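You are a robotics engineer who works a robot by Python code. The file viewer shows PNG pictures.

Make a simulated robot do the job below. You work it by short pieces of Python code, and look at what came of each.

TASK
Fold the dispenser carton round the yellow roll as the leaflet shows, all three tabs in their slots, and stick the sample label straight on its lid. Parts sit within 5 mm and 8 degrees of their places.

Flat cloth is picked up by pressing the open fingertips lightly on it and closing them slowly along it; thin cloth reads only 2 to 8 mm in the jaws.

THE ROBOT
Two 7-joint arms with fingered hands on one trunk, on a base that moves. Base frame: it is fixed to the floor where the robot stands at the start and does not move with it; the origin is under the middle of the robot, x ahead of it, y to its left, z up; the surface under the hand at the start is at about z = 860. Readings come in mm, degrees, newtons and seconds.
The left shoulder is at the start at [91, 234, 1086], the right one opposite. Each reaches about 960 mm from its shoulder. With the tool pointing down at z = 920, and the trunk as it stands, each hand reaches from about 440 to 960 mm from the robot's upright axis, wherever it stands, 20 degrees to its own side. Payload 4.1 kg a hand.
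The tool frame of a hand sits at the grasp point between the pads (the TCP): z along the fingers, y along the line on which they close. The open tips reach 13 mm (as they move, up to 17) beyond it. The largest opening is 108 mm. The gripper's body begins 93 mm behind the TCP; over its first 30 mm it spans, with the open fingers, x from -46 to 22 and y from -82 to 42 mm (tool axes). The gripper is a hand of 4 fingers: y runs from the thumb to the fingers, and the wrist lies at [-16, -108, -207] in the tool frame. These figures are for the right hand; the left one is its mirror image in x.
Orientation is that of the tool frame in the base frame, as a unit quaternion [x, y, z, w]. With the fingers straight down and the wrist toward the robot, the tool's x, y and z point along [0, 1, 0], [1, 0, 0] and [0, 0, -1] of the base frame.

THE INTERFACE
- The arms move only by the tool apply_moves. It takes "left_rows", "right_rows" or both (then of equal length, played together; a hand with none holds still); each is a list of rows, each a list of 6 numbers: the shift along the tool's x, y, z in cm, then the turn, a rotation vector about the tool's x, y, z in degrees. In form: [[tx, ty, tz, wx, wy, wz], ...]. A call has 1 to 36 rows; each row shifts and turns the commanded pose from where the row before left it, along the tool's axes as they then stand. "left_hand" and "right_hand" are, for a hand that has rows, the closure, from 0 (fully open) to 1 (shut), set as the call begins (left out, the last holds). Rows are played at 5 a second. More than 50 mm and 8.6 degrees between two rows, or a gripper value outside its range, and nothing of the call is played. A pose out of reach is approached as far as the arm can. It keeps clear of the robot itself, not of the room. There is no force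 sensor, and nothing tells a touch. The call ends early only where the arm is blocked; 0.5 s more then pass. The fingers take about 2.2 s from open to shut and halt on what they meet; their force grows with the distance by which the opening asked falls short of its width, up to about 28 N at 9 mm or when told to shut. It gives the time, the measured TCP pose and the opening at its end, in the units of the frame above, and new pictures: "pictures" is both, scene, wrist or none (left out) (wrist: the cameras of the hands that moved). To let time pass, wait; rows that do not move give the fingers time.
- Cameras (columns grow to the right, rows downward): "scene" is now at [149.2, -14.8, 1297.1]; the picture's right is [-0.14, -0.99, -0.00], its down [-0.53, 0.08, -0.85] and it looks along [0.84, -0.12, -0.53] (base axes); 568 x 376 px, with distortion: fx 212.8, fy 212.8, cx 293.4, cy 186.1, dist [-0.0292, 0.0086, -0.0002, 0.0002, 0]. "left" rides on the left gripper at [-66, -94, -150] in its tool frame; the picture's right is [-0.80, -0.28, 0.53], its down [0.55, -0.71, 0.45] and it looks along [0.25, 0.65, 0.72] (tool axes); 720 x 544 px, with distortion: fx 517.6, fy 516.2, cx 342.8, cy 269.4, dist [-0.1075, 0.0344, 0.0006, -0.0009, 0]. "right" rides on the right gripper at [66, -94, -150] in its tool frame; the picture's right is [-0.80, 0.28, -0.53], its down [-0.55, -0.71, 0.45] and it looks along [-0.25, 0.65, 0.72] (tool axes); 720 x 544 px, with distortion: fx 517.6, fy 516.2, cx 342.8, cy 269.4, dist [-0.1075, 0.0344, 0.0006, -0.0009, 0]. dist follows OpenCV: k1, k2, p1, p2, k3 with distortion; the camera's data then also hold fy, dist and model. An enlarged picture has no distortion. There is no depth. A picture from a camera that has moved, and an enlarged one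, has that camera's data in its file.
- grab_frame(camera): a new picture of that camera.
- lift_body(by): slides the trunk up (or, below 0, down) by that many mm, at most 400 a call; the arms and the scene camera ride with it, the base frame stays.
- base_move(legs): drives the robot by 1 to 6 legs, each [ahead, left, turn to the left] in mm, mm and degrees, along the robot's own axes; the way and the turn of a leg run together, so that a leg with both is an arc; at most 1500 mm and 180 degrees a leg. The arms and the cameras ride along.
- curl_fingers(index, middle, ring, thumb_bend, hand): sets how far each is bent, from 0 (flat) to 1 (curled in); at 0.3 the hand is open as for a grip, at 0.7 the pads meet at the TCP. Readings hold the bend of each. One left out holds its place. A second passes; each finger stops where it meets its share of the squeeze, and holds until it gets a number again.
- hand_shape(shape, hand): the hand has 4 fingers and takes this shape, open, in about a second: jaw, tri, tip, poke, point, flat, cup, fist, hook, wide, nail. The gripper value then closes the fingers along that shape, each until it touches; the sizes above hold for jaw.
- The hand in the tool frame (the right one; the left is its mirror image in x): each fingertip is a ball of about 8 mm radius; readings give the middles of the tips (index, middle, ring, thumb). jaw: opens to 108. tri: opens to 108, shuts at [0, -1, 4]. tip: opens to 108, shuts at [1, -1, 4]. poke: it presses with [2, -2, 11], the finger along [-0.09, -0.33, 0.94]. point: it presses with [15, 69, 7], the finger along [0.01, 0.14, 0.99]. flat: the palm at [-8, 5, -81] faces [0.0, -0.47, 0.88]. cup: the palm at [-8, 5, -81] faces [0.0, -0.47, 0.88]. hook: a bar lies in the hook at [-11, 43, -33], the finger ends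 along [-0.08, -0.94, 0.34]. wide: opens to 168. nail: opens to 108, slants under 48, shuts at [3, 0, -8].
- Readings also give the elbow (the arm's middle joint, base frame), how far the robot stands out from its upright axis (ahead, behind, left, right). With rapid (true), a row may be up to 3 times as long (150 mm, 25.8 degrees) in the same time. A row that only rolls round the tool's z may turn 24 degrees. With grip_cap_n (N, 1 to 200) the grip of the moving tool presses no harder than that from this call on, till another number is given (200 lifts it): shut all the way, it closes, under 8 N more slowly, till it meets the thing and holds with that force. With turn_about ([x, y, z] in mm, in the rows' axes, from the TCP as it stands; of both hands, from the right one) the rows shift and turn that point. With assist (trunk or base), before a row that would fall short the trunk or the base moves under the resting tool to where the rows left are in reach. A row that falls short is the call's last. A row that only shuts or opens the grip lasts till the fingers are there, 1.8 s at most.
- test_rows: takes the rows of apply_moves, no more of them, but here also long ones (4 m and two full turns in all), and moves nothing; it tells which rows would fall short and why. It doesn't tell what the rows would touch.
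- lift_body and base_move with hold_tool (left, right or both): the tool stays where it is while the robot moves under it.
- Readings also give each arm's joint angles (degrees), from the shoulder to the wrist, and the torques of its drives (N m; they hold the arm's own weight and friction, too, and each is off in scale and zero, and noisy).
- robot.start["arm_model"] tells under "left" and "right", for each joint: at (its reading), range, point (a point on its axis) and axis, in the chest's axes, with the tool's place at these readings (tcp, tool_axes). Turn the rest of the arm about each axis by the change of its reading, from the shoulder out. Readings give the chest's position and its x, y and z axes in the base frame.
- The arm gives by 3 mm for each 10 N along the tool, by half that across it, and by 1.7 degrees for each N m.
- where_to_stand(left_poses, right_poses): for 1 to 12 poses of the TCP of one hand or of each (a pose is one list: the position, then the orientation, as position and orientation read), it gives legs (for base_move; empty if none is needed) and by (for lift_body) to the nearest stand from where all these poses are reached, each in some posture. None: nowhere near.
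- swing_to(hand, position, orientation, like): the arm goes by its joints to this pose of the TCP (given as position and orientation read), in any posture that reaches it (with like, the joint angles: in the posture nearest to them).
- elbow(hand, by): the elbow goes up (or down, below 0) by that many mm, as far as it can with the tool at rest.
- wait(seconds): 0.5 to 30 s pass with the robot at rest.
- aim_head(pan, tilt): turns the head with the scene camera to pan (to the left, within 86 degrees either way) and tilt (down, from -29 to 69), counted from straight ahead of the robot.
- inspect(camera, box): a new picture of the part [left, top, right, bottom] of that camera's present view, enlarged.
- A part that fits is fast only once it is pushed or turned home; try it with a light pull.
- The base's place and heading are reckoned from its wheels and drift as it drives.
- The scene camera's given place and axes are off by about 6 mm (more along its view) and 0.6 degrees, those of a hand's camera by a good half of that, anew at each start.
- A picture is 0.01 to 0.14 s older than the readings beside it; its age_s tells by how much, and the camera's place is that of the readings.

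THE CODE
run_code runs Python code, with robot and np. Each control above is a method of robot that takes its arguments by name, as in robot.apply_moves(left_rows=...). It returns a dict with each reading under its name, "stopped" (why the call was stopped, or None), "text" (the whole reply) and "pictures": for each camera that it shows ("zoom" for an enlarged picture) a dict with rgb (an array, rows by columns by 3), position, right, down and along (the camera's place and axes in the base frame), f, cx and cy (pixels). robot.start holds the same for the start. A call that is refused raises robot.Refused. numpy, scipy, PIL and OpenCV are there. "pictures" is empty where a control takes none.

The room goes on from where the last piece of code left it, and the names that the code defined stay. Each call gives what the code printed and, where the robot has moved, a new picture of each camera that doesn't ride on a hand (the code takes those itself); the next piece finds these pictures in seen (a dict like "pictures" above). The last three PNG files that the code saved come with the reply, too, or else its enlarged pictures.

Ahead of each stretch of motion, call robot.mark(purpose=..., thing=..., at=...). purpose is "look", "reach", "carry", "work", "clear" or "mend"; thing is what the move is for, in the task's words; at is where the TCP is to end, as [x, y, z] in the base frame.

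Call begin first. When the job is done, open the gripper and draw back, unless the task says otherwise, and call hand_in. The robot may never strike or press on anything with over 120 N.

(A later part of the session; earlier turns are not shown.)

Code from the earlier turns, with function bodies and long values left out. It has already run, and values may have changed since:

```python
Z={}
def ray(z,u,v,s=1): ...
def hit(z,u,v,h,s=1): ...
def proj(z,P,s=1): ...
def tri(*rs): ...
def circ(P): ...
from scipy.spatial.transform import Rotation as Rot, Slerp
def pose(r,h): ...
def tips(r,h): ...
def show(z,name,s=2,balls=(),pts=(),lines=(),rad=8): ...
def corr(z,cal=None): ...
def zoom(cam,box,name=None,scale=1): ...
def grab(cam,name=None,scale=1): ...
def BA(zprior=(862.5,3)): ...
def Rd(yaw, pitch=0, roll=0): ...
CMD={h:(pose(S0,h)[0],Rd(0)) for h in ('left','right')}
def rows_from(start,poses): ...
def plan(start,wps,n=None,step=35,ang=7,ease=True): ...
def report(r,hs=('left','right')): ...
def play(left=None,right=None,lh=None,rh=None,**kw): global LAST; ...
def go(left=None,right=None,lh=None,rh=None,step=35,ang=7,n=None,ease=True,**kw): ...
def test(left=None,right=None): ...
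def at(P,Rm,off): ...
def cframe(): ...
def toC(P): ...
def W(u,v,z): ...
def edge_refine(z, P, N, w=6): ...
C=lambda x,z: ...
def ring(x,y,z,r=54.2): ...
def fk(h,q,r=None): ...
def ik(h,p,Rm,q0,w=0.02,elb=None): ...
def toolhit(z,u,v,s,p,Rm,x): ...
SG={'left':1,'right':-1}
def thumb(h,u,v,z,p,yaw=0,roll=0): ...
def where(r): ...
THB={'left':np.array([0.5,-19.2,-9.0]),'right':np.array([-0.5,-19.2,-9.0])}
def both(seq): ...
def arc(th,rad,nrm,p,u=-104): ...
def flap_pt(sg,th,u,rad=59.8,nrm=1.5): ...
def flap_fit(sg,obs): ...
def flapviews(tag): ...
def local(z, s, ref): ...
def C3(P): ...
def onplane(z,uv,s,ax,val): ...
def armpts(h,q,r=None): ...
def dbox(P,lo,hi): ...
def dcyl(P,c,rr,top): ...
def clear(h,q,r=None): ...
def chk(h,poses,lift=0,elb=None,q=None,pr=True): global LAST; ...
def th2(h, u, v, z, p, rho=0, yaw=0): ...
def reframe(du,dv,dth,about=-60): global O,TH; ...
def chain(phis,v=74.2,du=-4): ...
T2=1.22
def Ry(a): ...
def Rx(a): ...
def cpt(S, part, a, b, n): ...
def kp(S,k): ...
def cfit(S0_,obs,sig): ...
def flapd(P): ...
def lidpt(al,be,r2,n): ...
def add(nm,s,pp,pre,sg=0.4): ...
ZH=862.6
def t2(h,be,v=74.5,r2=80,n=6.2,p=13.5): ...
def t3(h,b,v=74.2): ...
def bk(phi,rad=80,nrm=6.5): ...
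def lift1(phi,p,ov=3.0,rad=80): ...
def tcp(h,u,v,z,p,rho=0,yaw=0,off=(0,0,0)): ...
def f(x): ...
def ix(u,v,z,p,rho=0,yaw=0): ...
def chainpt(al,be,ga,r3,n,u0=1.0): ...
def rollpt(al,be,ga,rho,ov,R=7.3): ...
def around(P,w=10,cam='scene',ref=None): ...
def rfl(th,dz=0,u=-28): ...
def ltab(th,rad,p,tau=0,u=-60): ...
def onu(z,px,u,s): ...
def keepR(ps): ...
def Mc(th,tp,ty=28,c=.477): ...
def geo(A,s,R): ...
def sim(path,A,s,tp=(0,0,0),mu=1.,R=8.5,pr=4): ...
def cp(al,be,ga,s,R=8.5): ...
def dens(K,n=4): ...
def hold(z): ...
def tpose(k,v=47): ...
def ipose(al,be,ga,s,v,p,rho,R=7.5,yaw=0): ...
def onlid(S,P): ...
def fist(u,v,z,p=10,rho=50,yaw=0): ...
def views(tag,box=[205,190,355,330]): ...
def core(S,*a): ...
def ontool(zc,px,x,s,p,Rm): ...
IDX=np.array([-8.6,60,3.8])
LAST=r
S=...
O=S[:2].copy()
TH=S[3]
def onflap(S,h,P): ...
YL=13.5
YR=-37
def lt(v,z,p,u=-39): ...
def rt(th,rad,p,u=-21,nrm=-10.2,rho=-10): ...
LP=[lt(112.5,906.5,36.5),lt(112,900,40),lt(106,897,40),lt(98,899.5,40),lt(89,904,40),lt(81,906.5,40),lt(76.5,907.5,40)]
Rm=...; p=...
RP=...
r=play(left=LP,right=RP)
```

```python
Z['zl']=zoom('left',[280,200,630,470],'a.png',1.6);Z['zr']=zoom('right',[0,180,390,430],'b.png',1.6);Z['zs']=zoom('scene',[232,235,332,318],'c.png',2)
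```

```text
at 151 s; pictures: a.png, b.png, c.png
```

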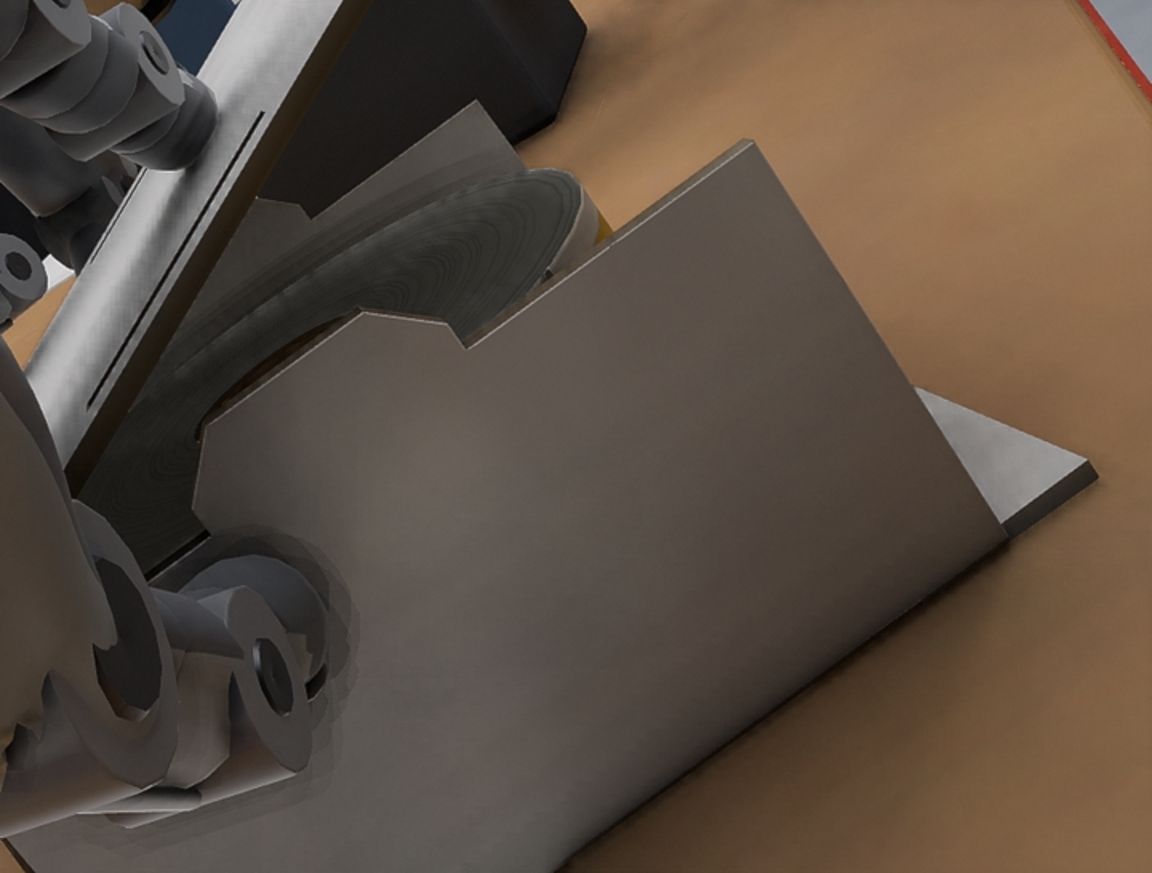

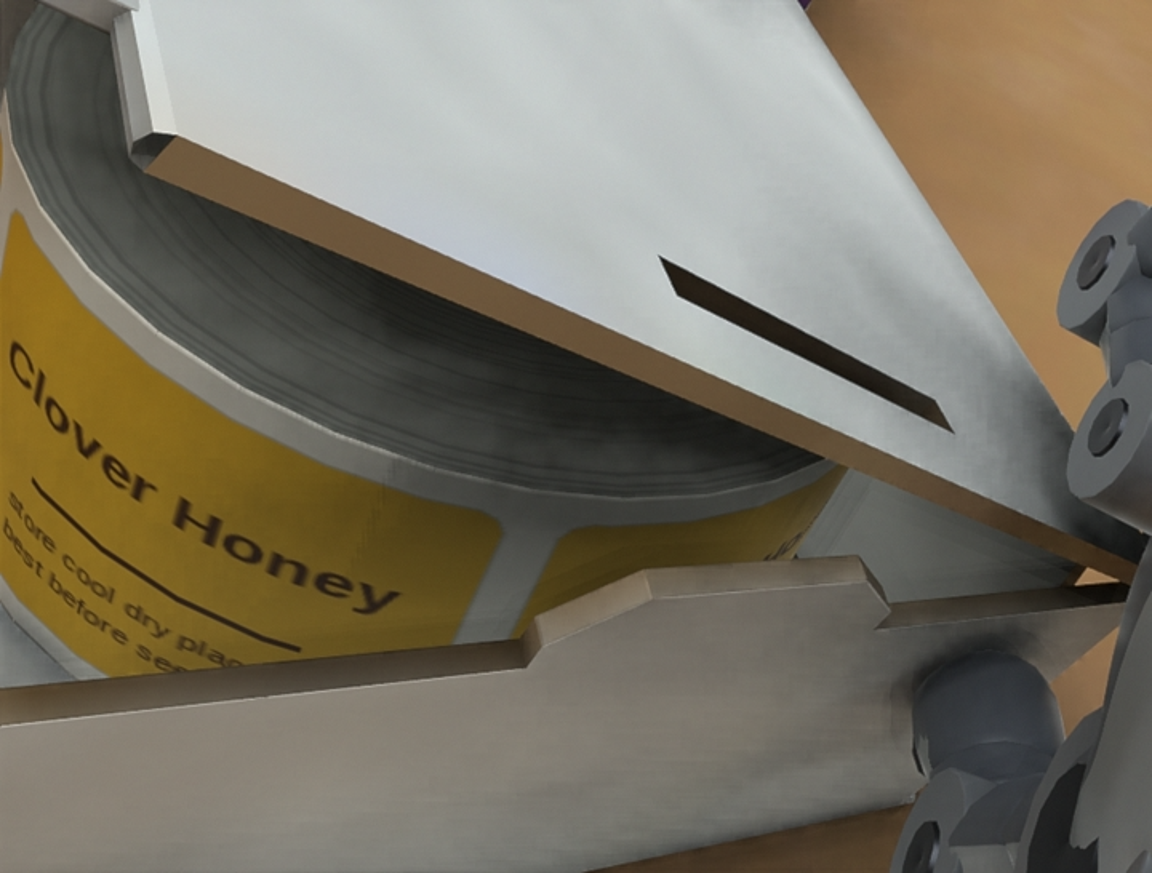

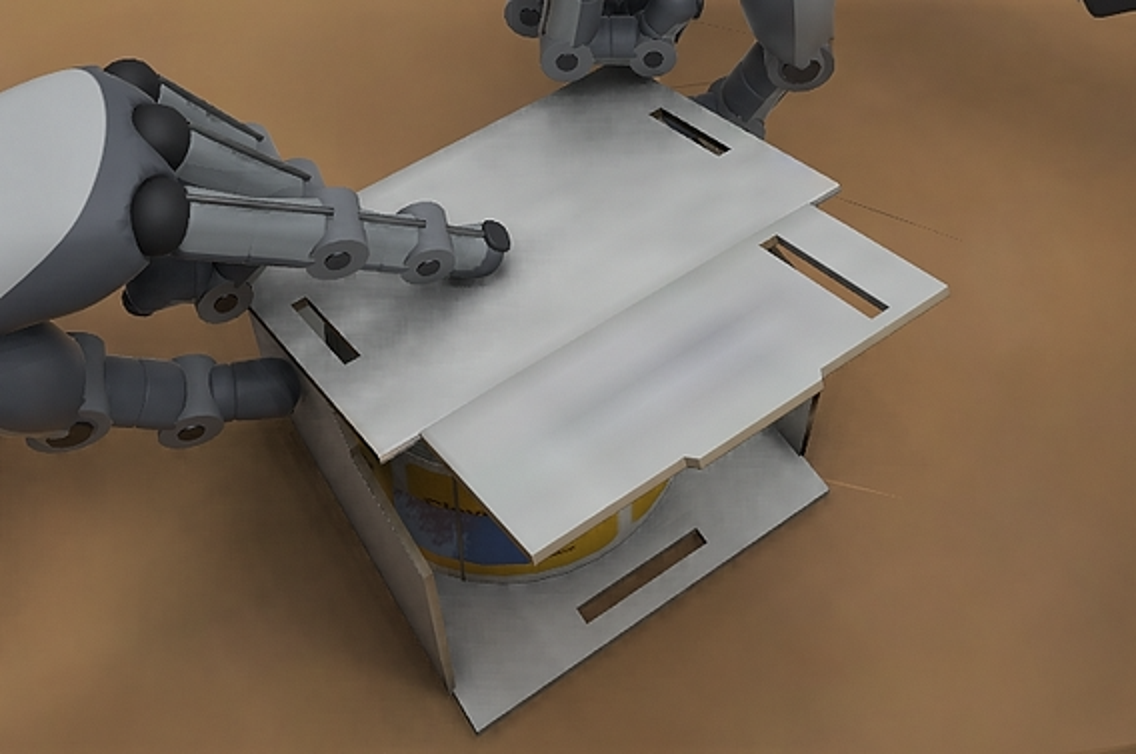

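```python
obs=[(Z['zl'],1.6,dict(LsF_o=(753,143),Lt6_o=(468,349),Lt5_o=(446,324),Lt4_o=(364,312),Lt3_o=(205,428),Lt2_o=(193,508),Lt1_o=(210,532),baseFL=(1087,459),baseFL_o=(1099,477),RsF=(475,104),Rt6=(311,219),sl1_o=(262,113),sl4_o=(90,408))),
(Z['zr'],1.6,dict(sr1_o=(659,255),sr2_o=(678,295),sr3_o=(955,434),sr4_o=(938,401),Rt6_o=(528,666),Rt5_o=(540,647),Rt4_o=(653,599),Rt4=(644,570),Rt3_o=(866,582),Rt3=(858,556),Rt2_o=(890,611),Rt1_o=(875,629))),
(Z['zs'],2,dict(baseFL=(476,731),baseFR=(829,489),s1=(577,608),s2=(696,528),s3=(707,541),s4=(588,624),LsF=(433,570),sl4_o=(292,305),sl3_o=(304,297),sl2_o=(360,356),sl1_o=(346,364),sr4_o=(649,115),sr3_o=(660,108),sr2_o=(730,150),sr1_o=(719,156),frFL_o=(536,558),frFR_o=(948,288)))]
S=cfit([*O,ZH,TH,0,0,85,84,92,66,0],obs,[4,4,.5,3,.3,.3,10,10,10,10,5])
print(toC(S[:3]),S[3]-TH,'idx',onlid(S,tips(LAST,'left')[0]))
for h in('left','right'):print(h,onflap(S,h,tips(LAST,h)[3]))
def wire(S):
    Ls=[]
    for k in 'LR':
        for n in(T2,-T2): Ls.append([cpt(S,k,*q,n) for q in[(-118.8,0),(-118.8,59.7),(-78.4,59.7),(-78.4,63.7),(-71.2,70.8),(-49.6,70.8),(-42.2,63.7),(-42.2,59.7),(-1.8,59.7),(-1.8,0)]])
    Ls.append([cpt(S,'lid',*q,-T2) for q in[(0,71.8),(123,71.8),(123,-71.8),(0,-71.8),(0,71.8)]])
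    for s in(1,-1):Ls.append([cpt(S,'lid',a,s*b,-T2) for a,b in[(82,63.2),(82,58.5),(42.1,58.5),(42.1,63.2),(82,63.2)]])
    Ls.append([cpt(S,'base',*q,T2) for q in[(0,61),(-132.2,61),(-132.2,-61),(0,-61)]])
    Ls.append([cpt(S,'front',*q,-T2) for q in[(0,60.8),(59.7,60.8),(59.7,-60.8),(0,-60.8)]])
    return Ls
show(corr(Z['zl']),'a.png',1.6,lines=wire(S));show(corr(Z['zr']),'b.png',1.6,lines=wire(S));show(corr(Z['zs']),'c.png',2,lines=wire(S))
```

```text
x 569.8±0.5, y -0.9±0.5, z 862.4±0.4, yaw 26.3±0.1, tilt 0.0±0.1, roll 0.2±0.1, L 86.9±0.3, R 81.2±0.3, back 91.0±0.2, lid 65.3±0.4, front 2.0±0.5 cams [ 0.  -0.1 -0.9  0.7 -0.   0.3 -0.7  0.2  0. ]
[0.9 0.4] 0.3064294524276292 idx (np.float64(5.4), np.float64(76.2))
left rad 50.4 nrm -9.7
right rad 49.1 nrm -8.8
at 151 s; pictures: a.png, b.png, c.png
```

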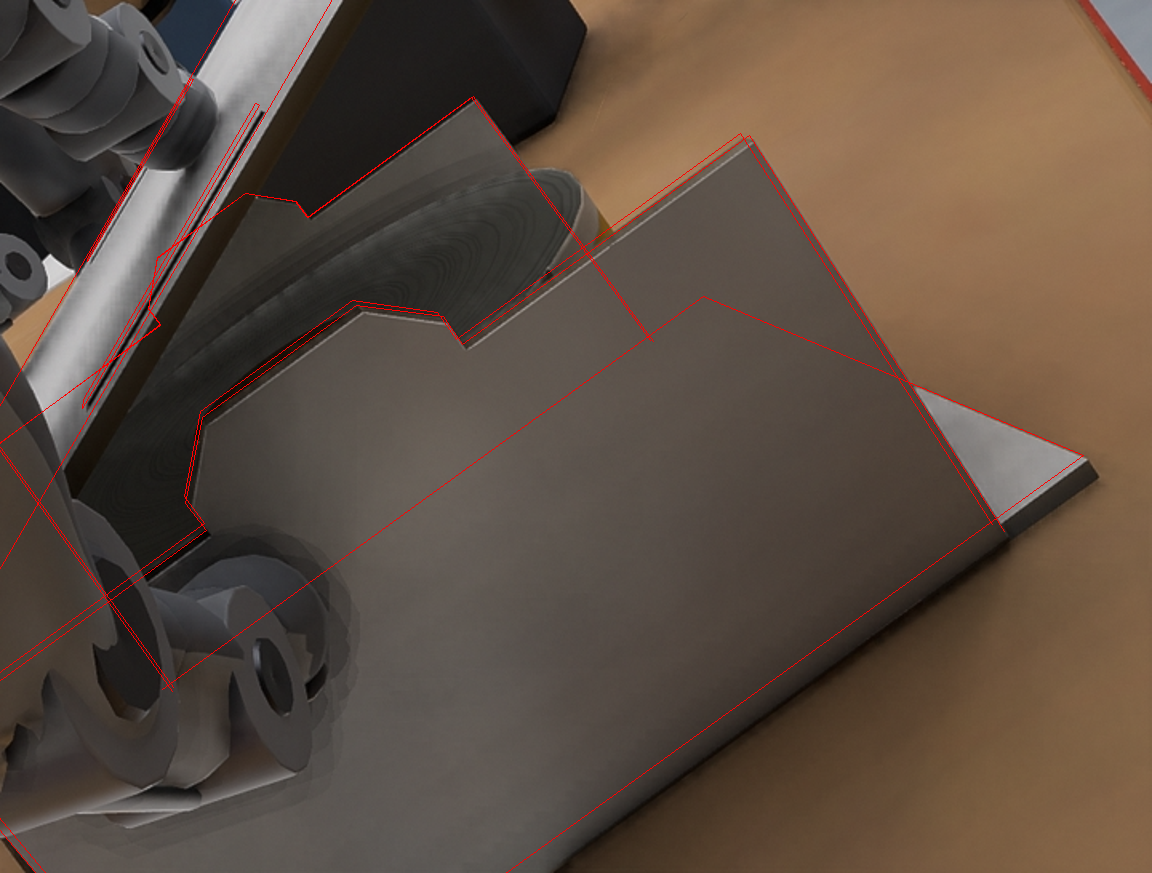

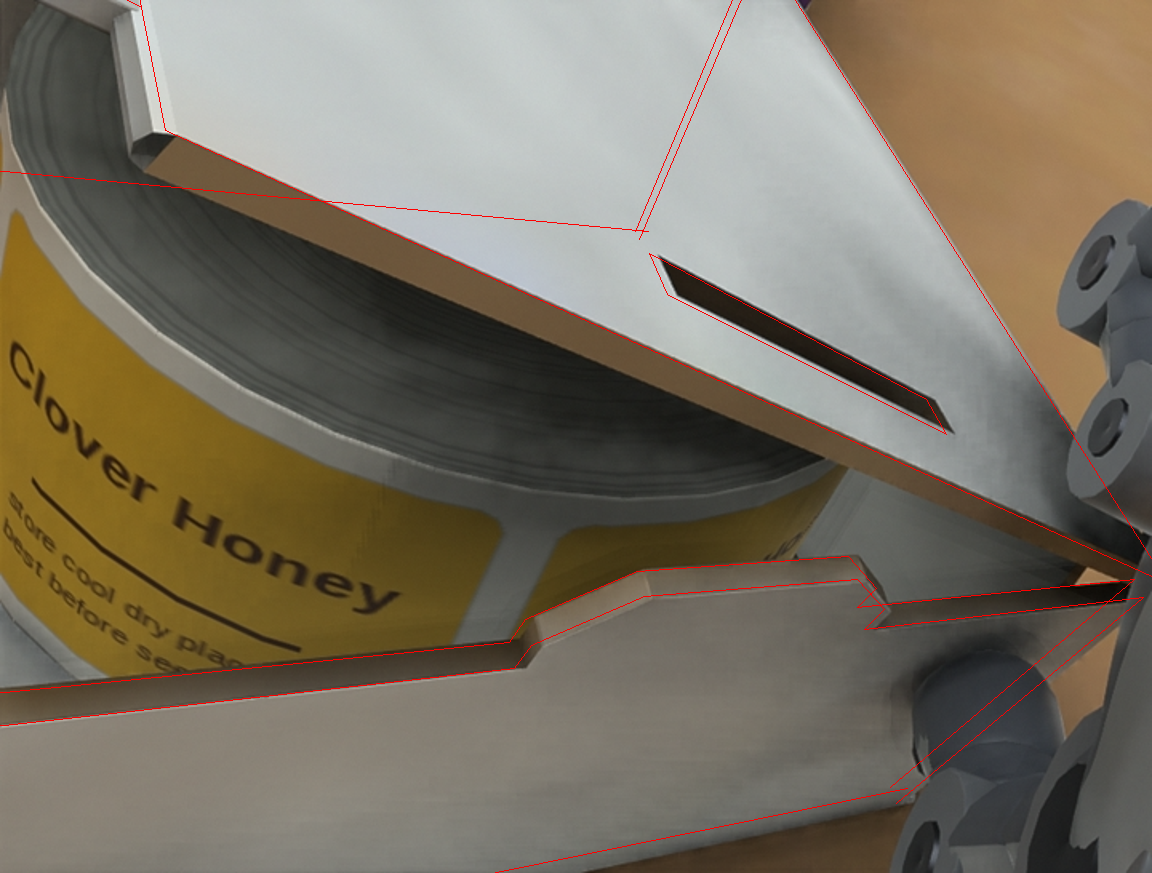

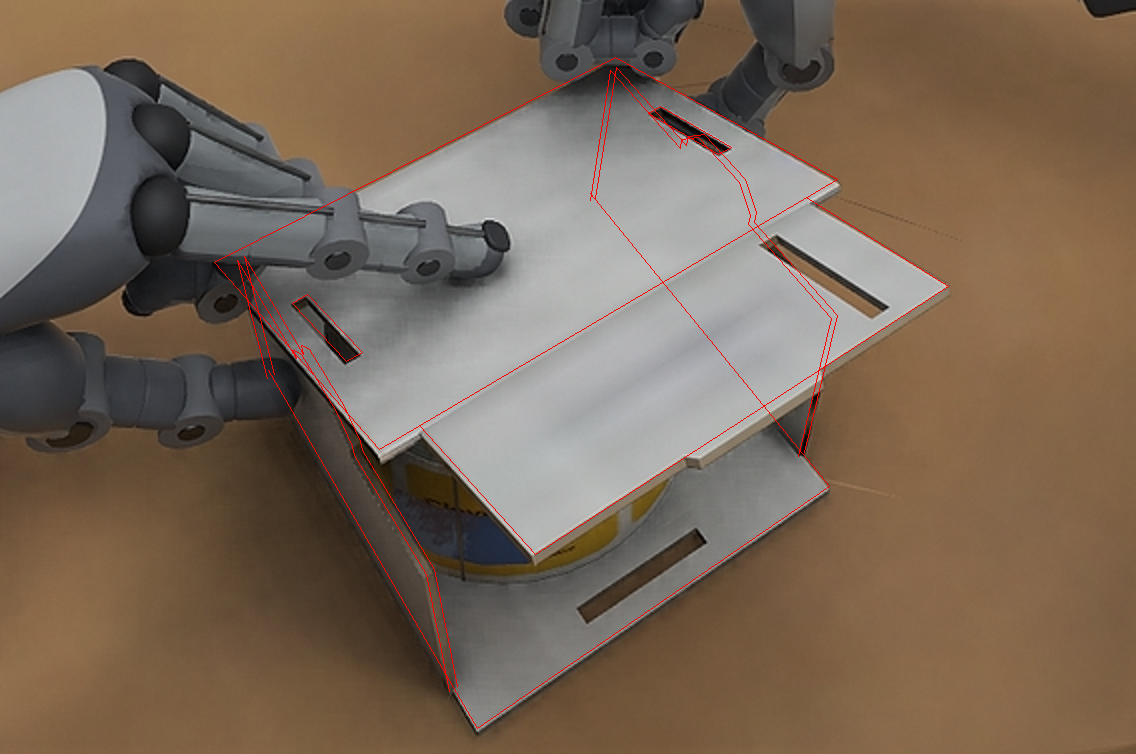

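```python
O=S[:2].copy();TH=S[3]
def adj(h,din=0,dz=0,dp=0,du=0,n=1,off=None):
    p,Rm=CMD[h];off=np.array(LAST[h+'_fingertips'][3]) if off is None else np.array(off);P=p+Rm@off;out=[]
    for i in range(1,n+1):
        f=i/n;R2=Rm@Rot.from_euler('x',-dp*f,degrees=True).as_matrix()
        out.append((P+f*(W(du,-SG[h]*din,dz)-W(0,0,0))-R2@off,R2))
    return out
LP=adj('left',2.6,-4.5,-5,n=4);RP=adj('right',7.4,-1,0,n=4)
robot.mark(purpose='work',thing='side tabs under the lid slots',at=list(LP[-1][0]))
r=play(left=LP+LP[-1:],right=RP);where(r)
def close3():
    Z['zl']=zoom('left',[280,200,630,470],'a.png',1.6);Z['zr']=zoom('right',[0,180,390,430],'b.png',1.6);Z['zs']=zoom('scene',[232,235,332,318],'c.png',2)
close3()
```

```text
t 152.6 stopped None
left [504.2  32.5 917.7] err [1.1 0.3 0.3] rot [-0.5  0.1 -0. ] open 62.7 q [77, 66, -97, 131, 117, 8, -41] elbow [361.0, 508.0, 1207.0]
right [584.5 -50.  904.4] err [-0.2  1.  -1. ] rot [ 0.  -0.1 -0.1] open 41.4 q [61, 55, -73, 91, -49, 37, 122] elbow [374.0, -476.0, 1104.0]
left thumb [-41.8  68.9] 908.5 idx [-68.7  11.3] 951.2 [-0.2, -13.6, 1.6] [-12.6, 62.0, 3.0] [14.46, 7.17, 11.81, 0.7, -0.98, 0.69, 0.44]
right thumb [-22.7 -68.9] 906.5 idx [-23.1 -72.5] 962.3 [0.2, -21.2, -9.5] [6.0, -6.1, -63.0] [23.75, 8.58, 8.69, 2.83, 1.21, -0.16, 0.62]
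at 153 s; pictures: scene, a.png, b.png, c.png
```

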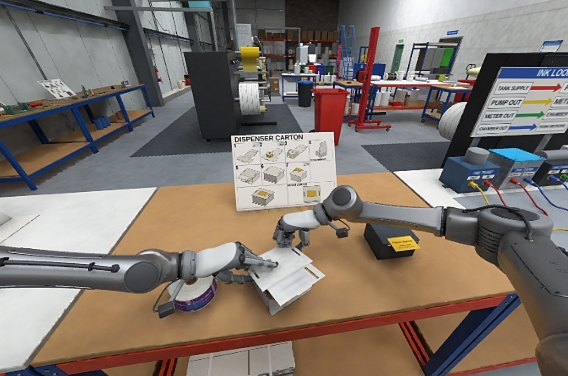

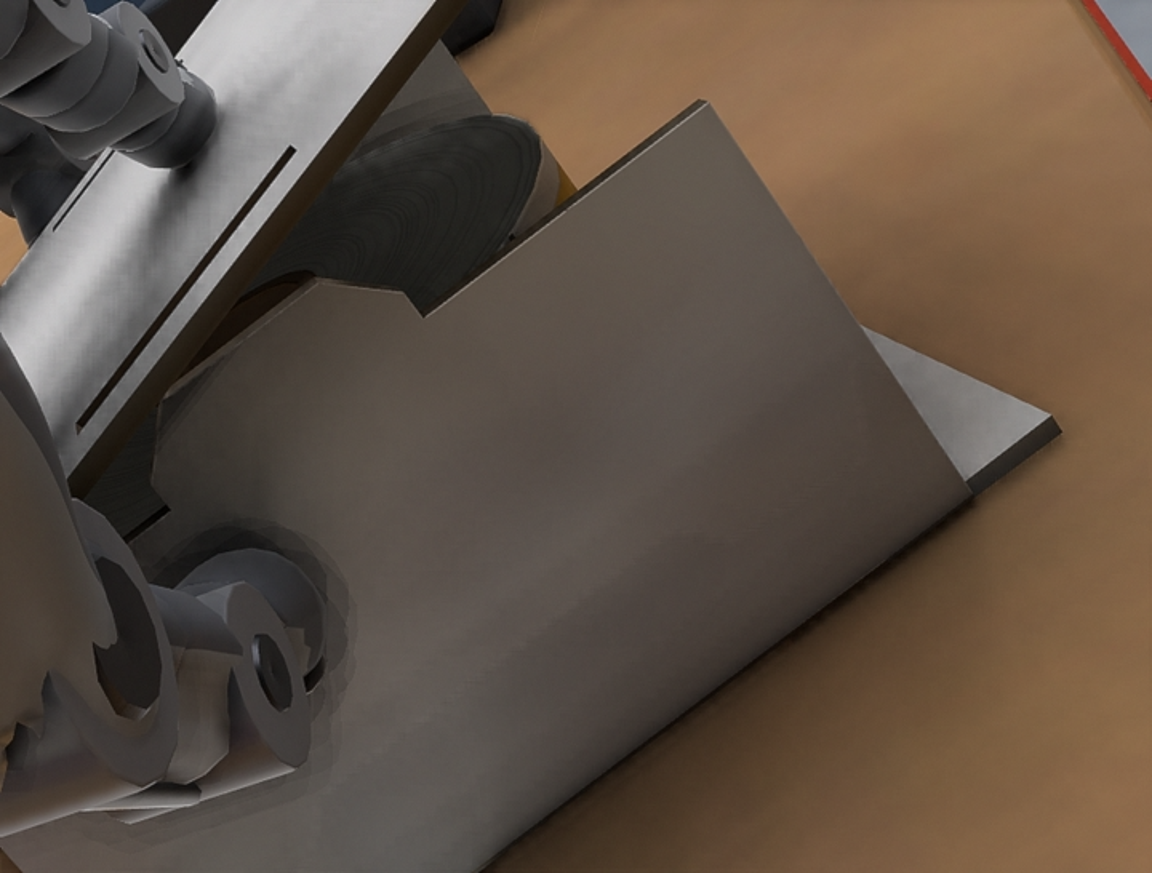

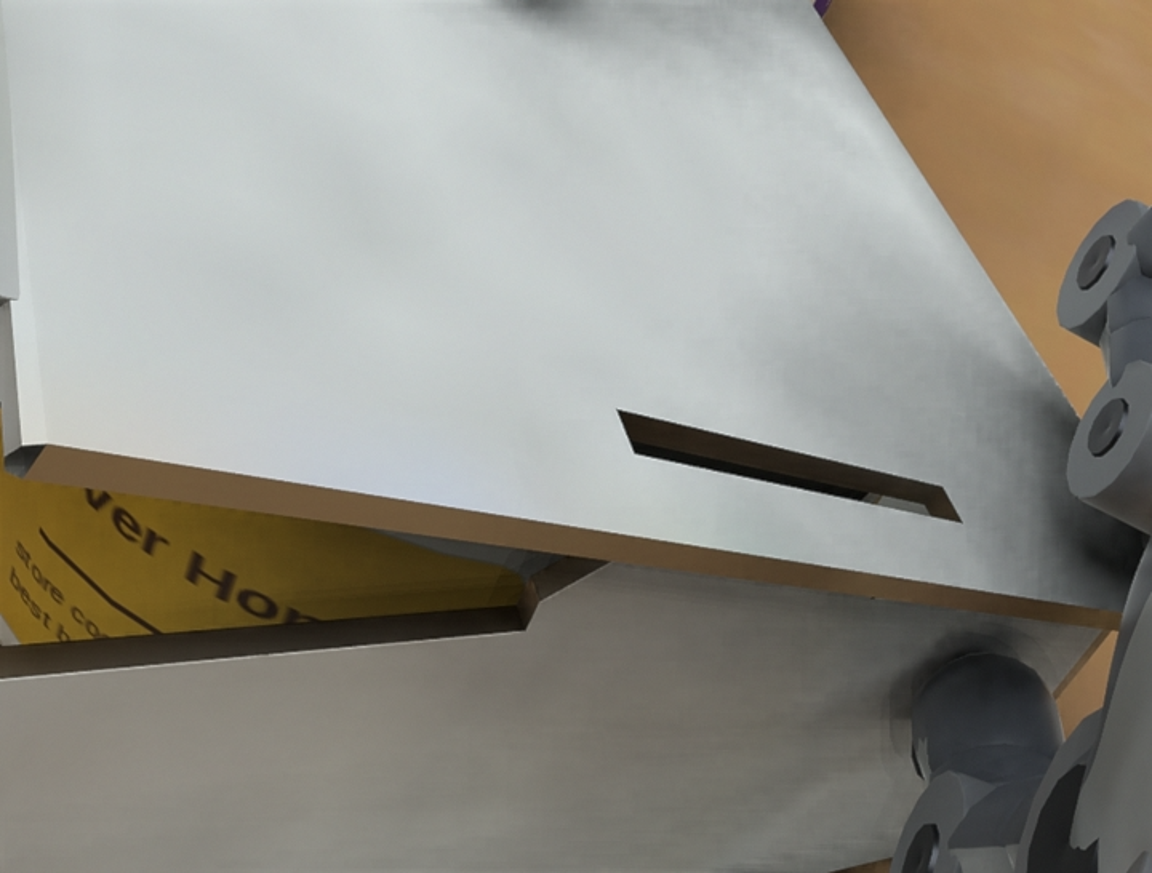

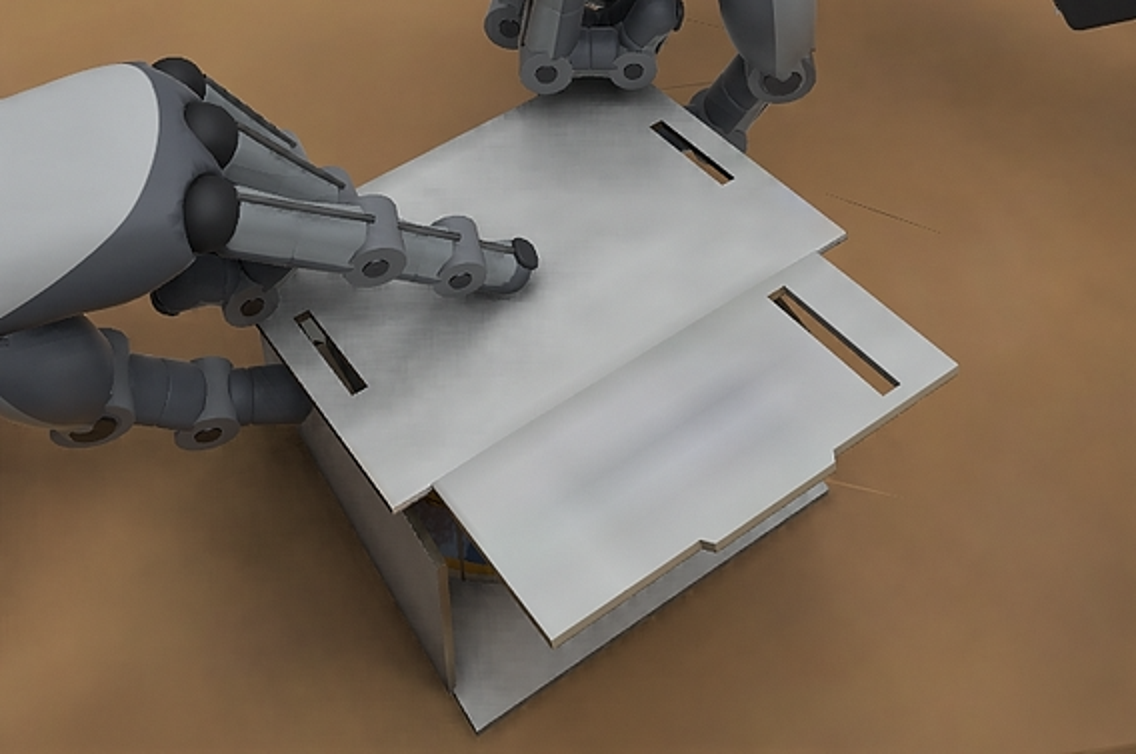

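```python
obs=[(Z['zl'],1.6,dict(LsF_o=(709,103),Lt6_o=(424,318),Lt5_o=(404,293),Lt4_o=(316,279),Lt2_o=(151,484),Lt1_o=(171,511),baseFL=(1051,414),baseFL_o=(1063,432),sl1_o=(297,151),sl2_o=(290,145),sl4_o=(81,434),sl3_o=(76,428))),
(Z['zr'],1.6,dict(sr1_o=(616,409),sr2_o=(634,453),sr3_o=(963,523),sr4_o=(944,487),Rt6_o=(525,630),Rt5_o=(537,604),Rt5=(528,576))),
(Z['zs'],2,dict(baseFL=(476,731),baseFR=(829,489),LsF=(447,560),sl4_o=(294,318),sl3_o=(307,311),sl2_o=(368,386),sl1_o=(354,395),sr4_o=(650,127),sr3_o=(661,120),sr2_o=(734,178),sr1_o=(723,185),frFL_o=(553,640),frFR_o=(958,367)))]
S=cfit([*O,ZH,TH,0,0,90,90,91,74,0],obs,[2,2,.5,2,.3,.3,10,10,10,10,5])
print(toC(S[:3]),S[3]-TH,'idx',onlid(S,tips(LAST,'left')[0]))
for h in('left','right'):print(h,onflap(S,h,tips(LAST,h)[3]))
z=around(cpt(S,'lid',62,61,0),7);show(z,'a.png',2)
z=around(cpt(S,'lid',62,-61,0),7);show(z,'b.png',2)
show(corr(Z['zr']),'c.png',1.6,lines=wire(S))
```

```text
x 569.3±0.5, y -0.6±0.5, z 862.7±0.4, yaw 26.2±0.1, tilt 0.1±0.1, roll 0.1±0.1, L 91.0±0.3, R 91.1±0.3, back 89.6±0.2, lid 74.5±0.3, front 1.6±0.6 cams [-0.7 -0.1 -1.   1.   0.3  0.9 -0.2 -0.2  0.2]
[-0.3  0.5] -0.10216107701600308 idx (np.float64(6.6), np.float64(73.7))
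left rad 45.6 nrm -8.2
right rad 43.8 nrm -9.2
at 153 s; pictures: a.png, b.png, c.png
```

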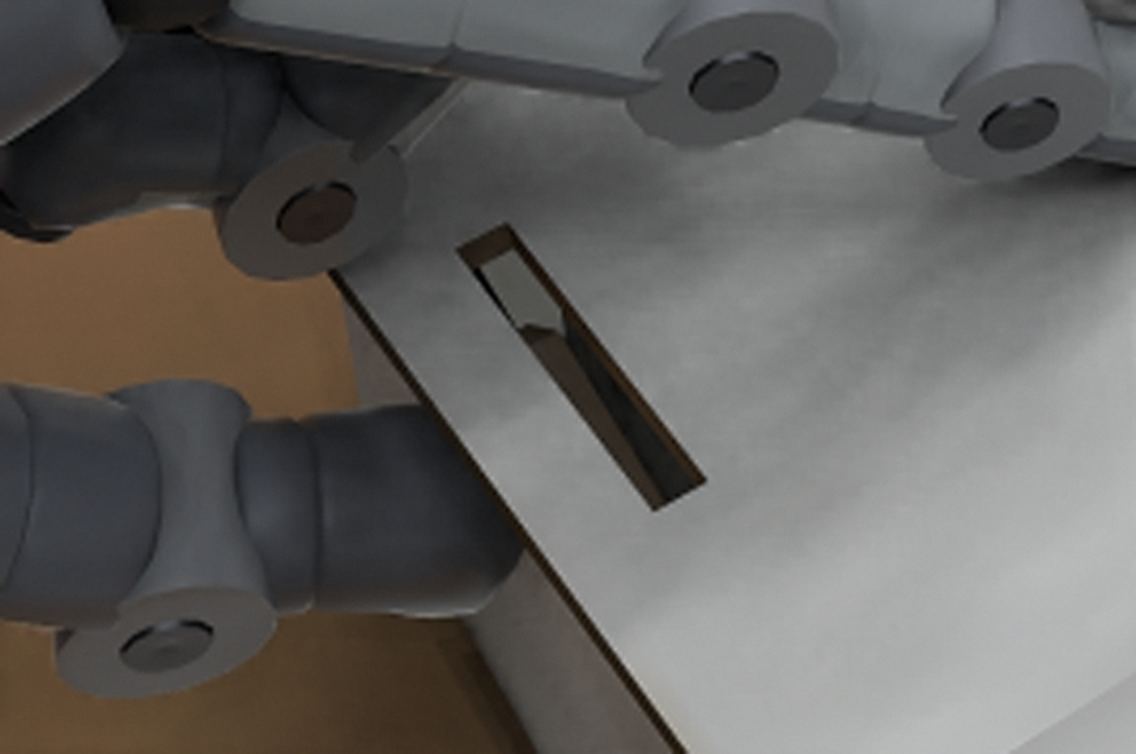

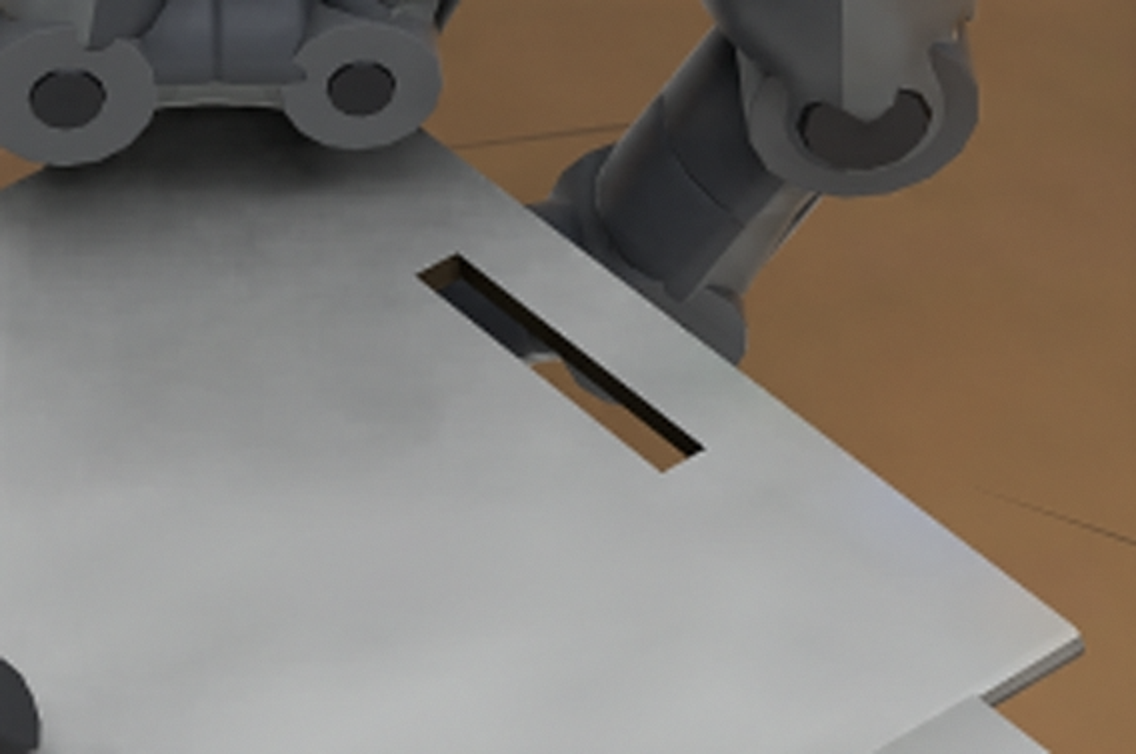

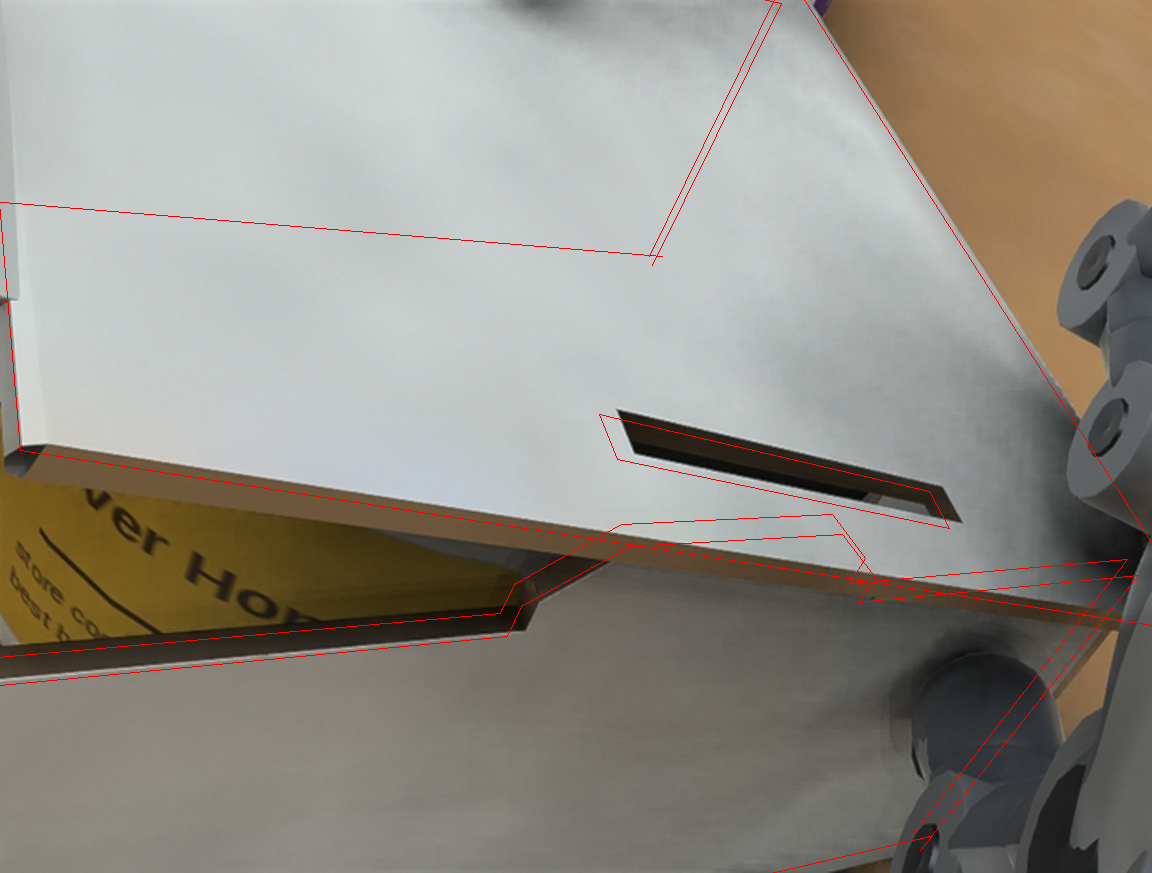

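```python
LP=adj('left',-0.9,-0.3,-1.5,n=1);RP=adj('right',-0.7,0,0,n=1)
c0=CMD['left'];CMD['left']=LP[-1];LP+=adj('left',0,-1.0,-6,n=4);CMD['left']=c0
robot.mark(purpose='work',thing='lid onto the two side tabs',at=list(LP[-1][0]))
r=play(left=LP+LP[-1:],right=RP);where(r);close3()
```

```text
t 154.0 stopped None
left [504.2  32.6 916.3] err [1.2 0.7 1.6] rot [-1.2  0.1 -0.2] open 65.2 q [92, 62, -110, 131, 129, 11, -44] elbow [384.0, 472.0, 1268.0]
right [584.5 -49.8 904.3] err [-0.5  1.9 -1.1] rot [-0.1  0.  -0. ] open 41.3 q [61, 55, -73, 91, -49, 37, 122] elbow [374.0, -476.0, 1104.0]
left thumb [-41.6  70. ] 908.4 idx [-70.7   5.5] 945.3 [-0.2, -13.6, 1.6] [-13.3, 65.1, 2.5] [14.23, 4.42, 8.19, 0.0, -0.64, -0.16, 0.08]
right thumb [-22.9 -69. ] 905.4 idx [-23.  -72.5] 962.1 [0.2, -21.9, -8.7] [6.0, -6.1, -63.0] [24.11, 8.72, 8.42, 3.41, 1.3, -0.05, 0.6]
at 154 s; pictures: scene, a.png, b.png, c.png
```

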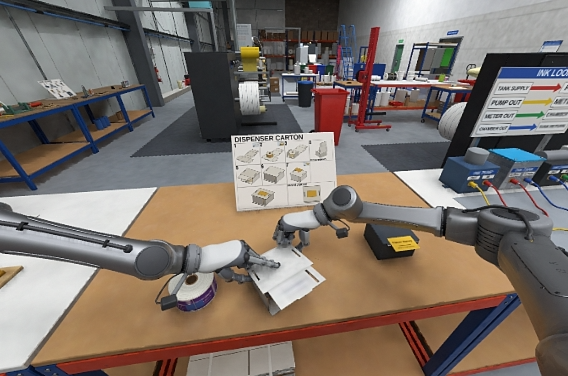

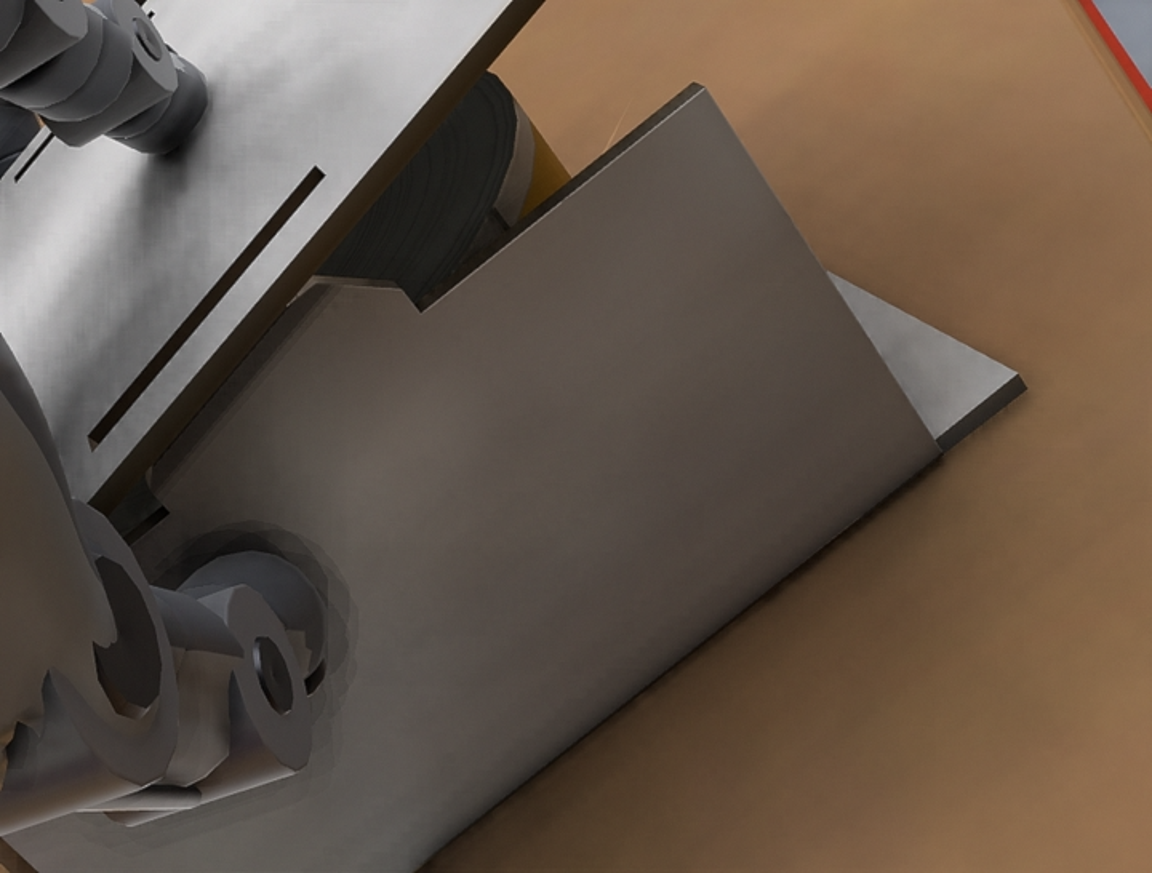

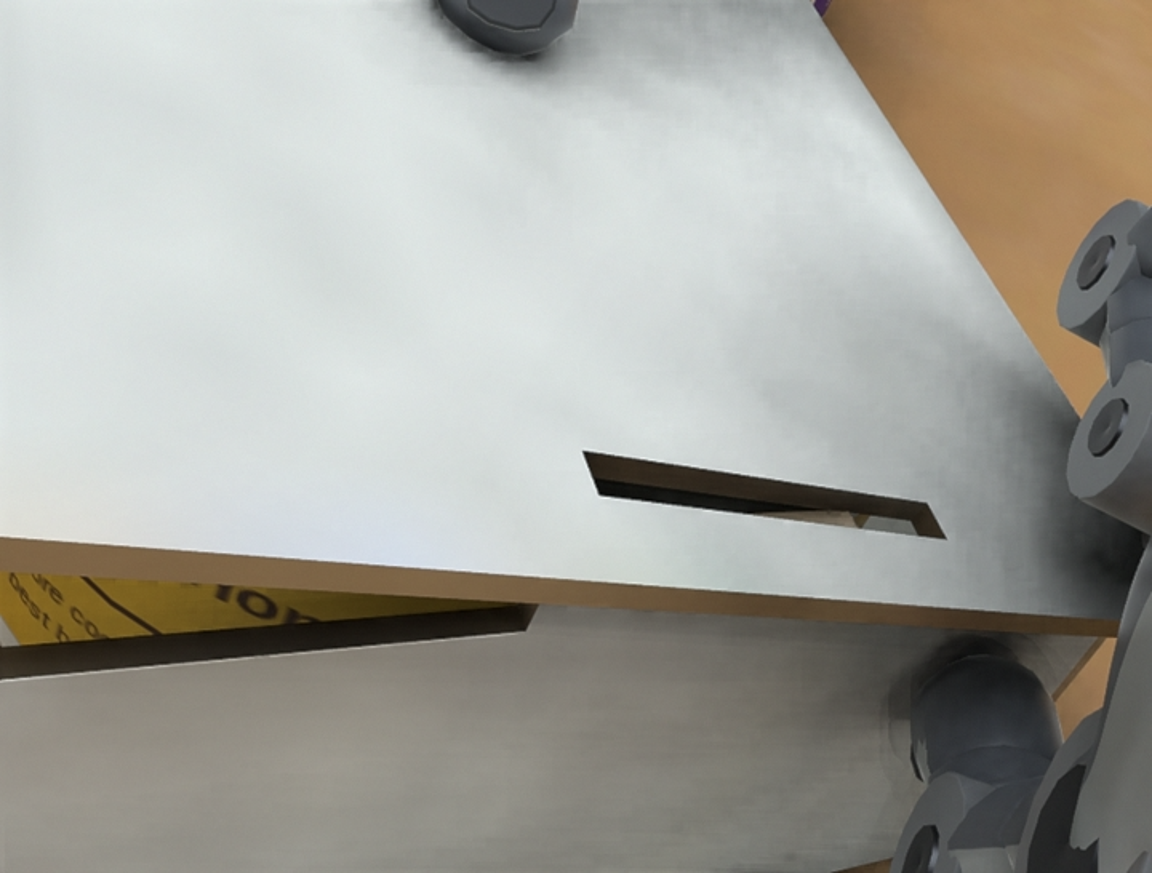

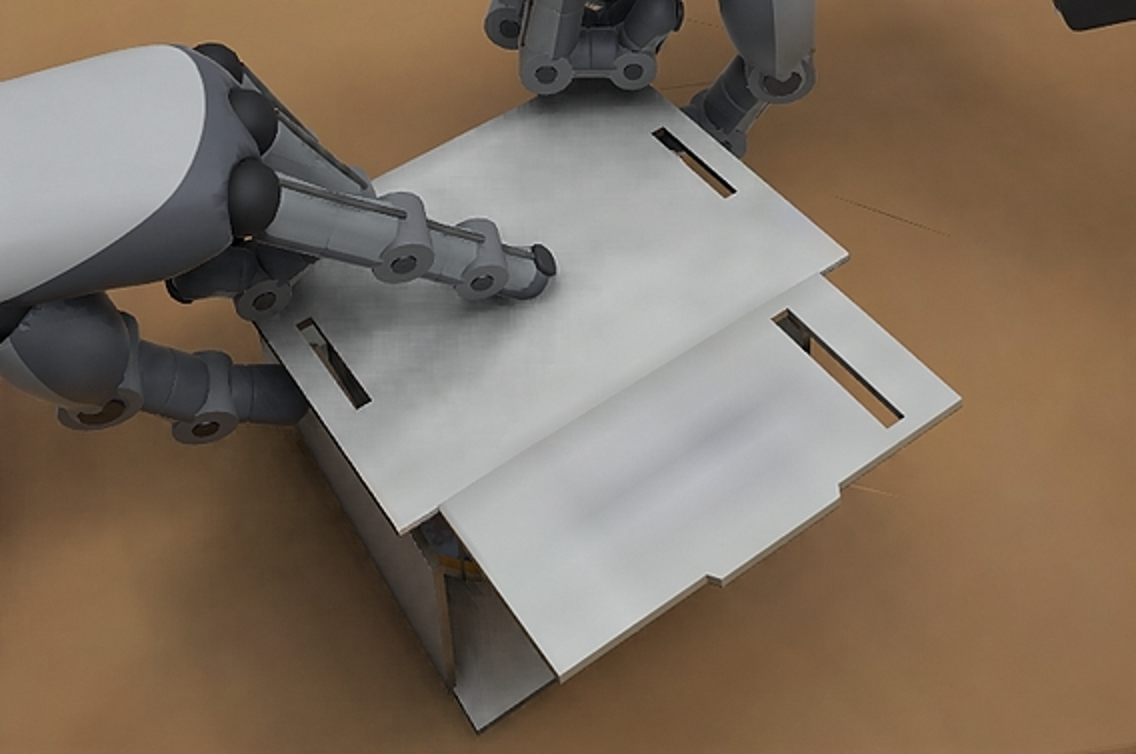

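```python
Z['ls']=around(cpt(S,'lid',58,61,0),5);show(Z['ls'],'a.png',2)
Z['rs']=zoom('right',[230,320,330,385],'b.png',1.6)
Z['l2']=zoom('left',[285,240,395,370],'c.png',1.6)
```

```text
at 154 s; pictures: a.png, b.png, c.png
```

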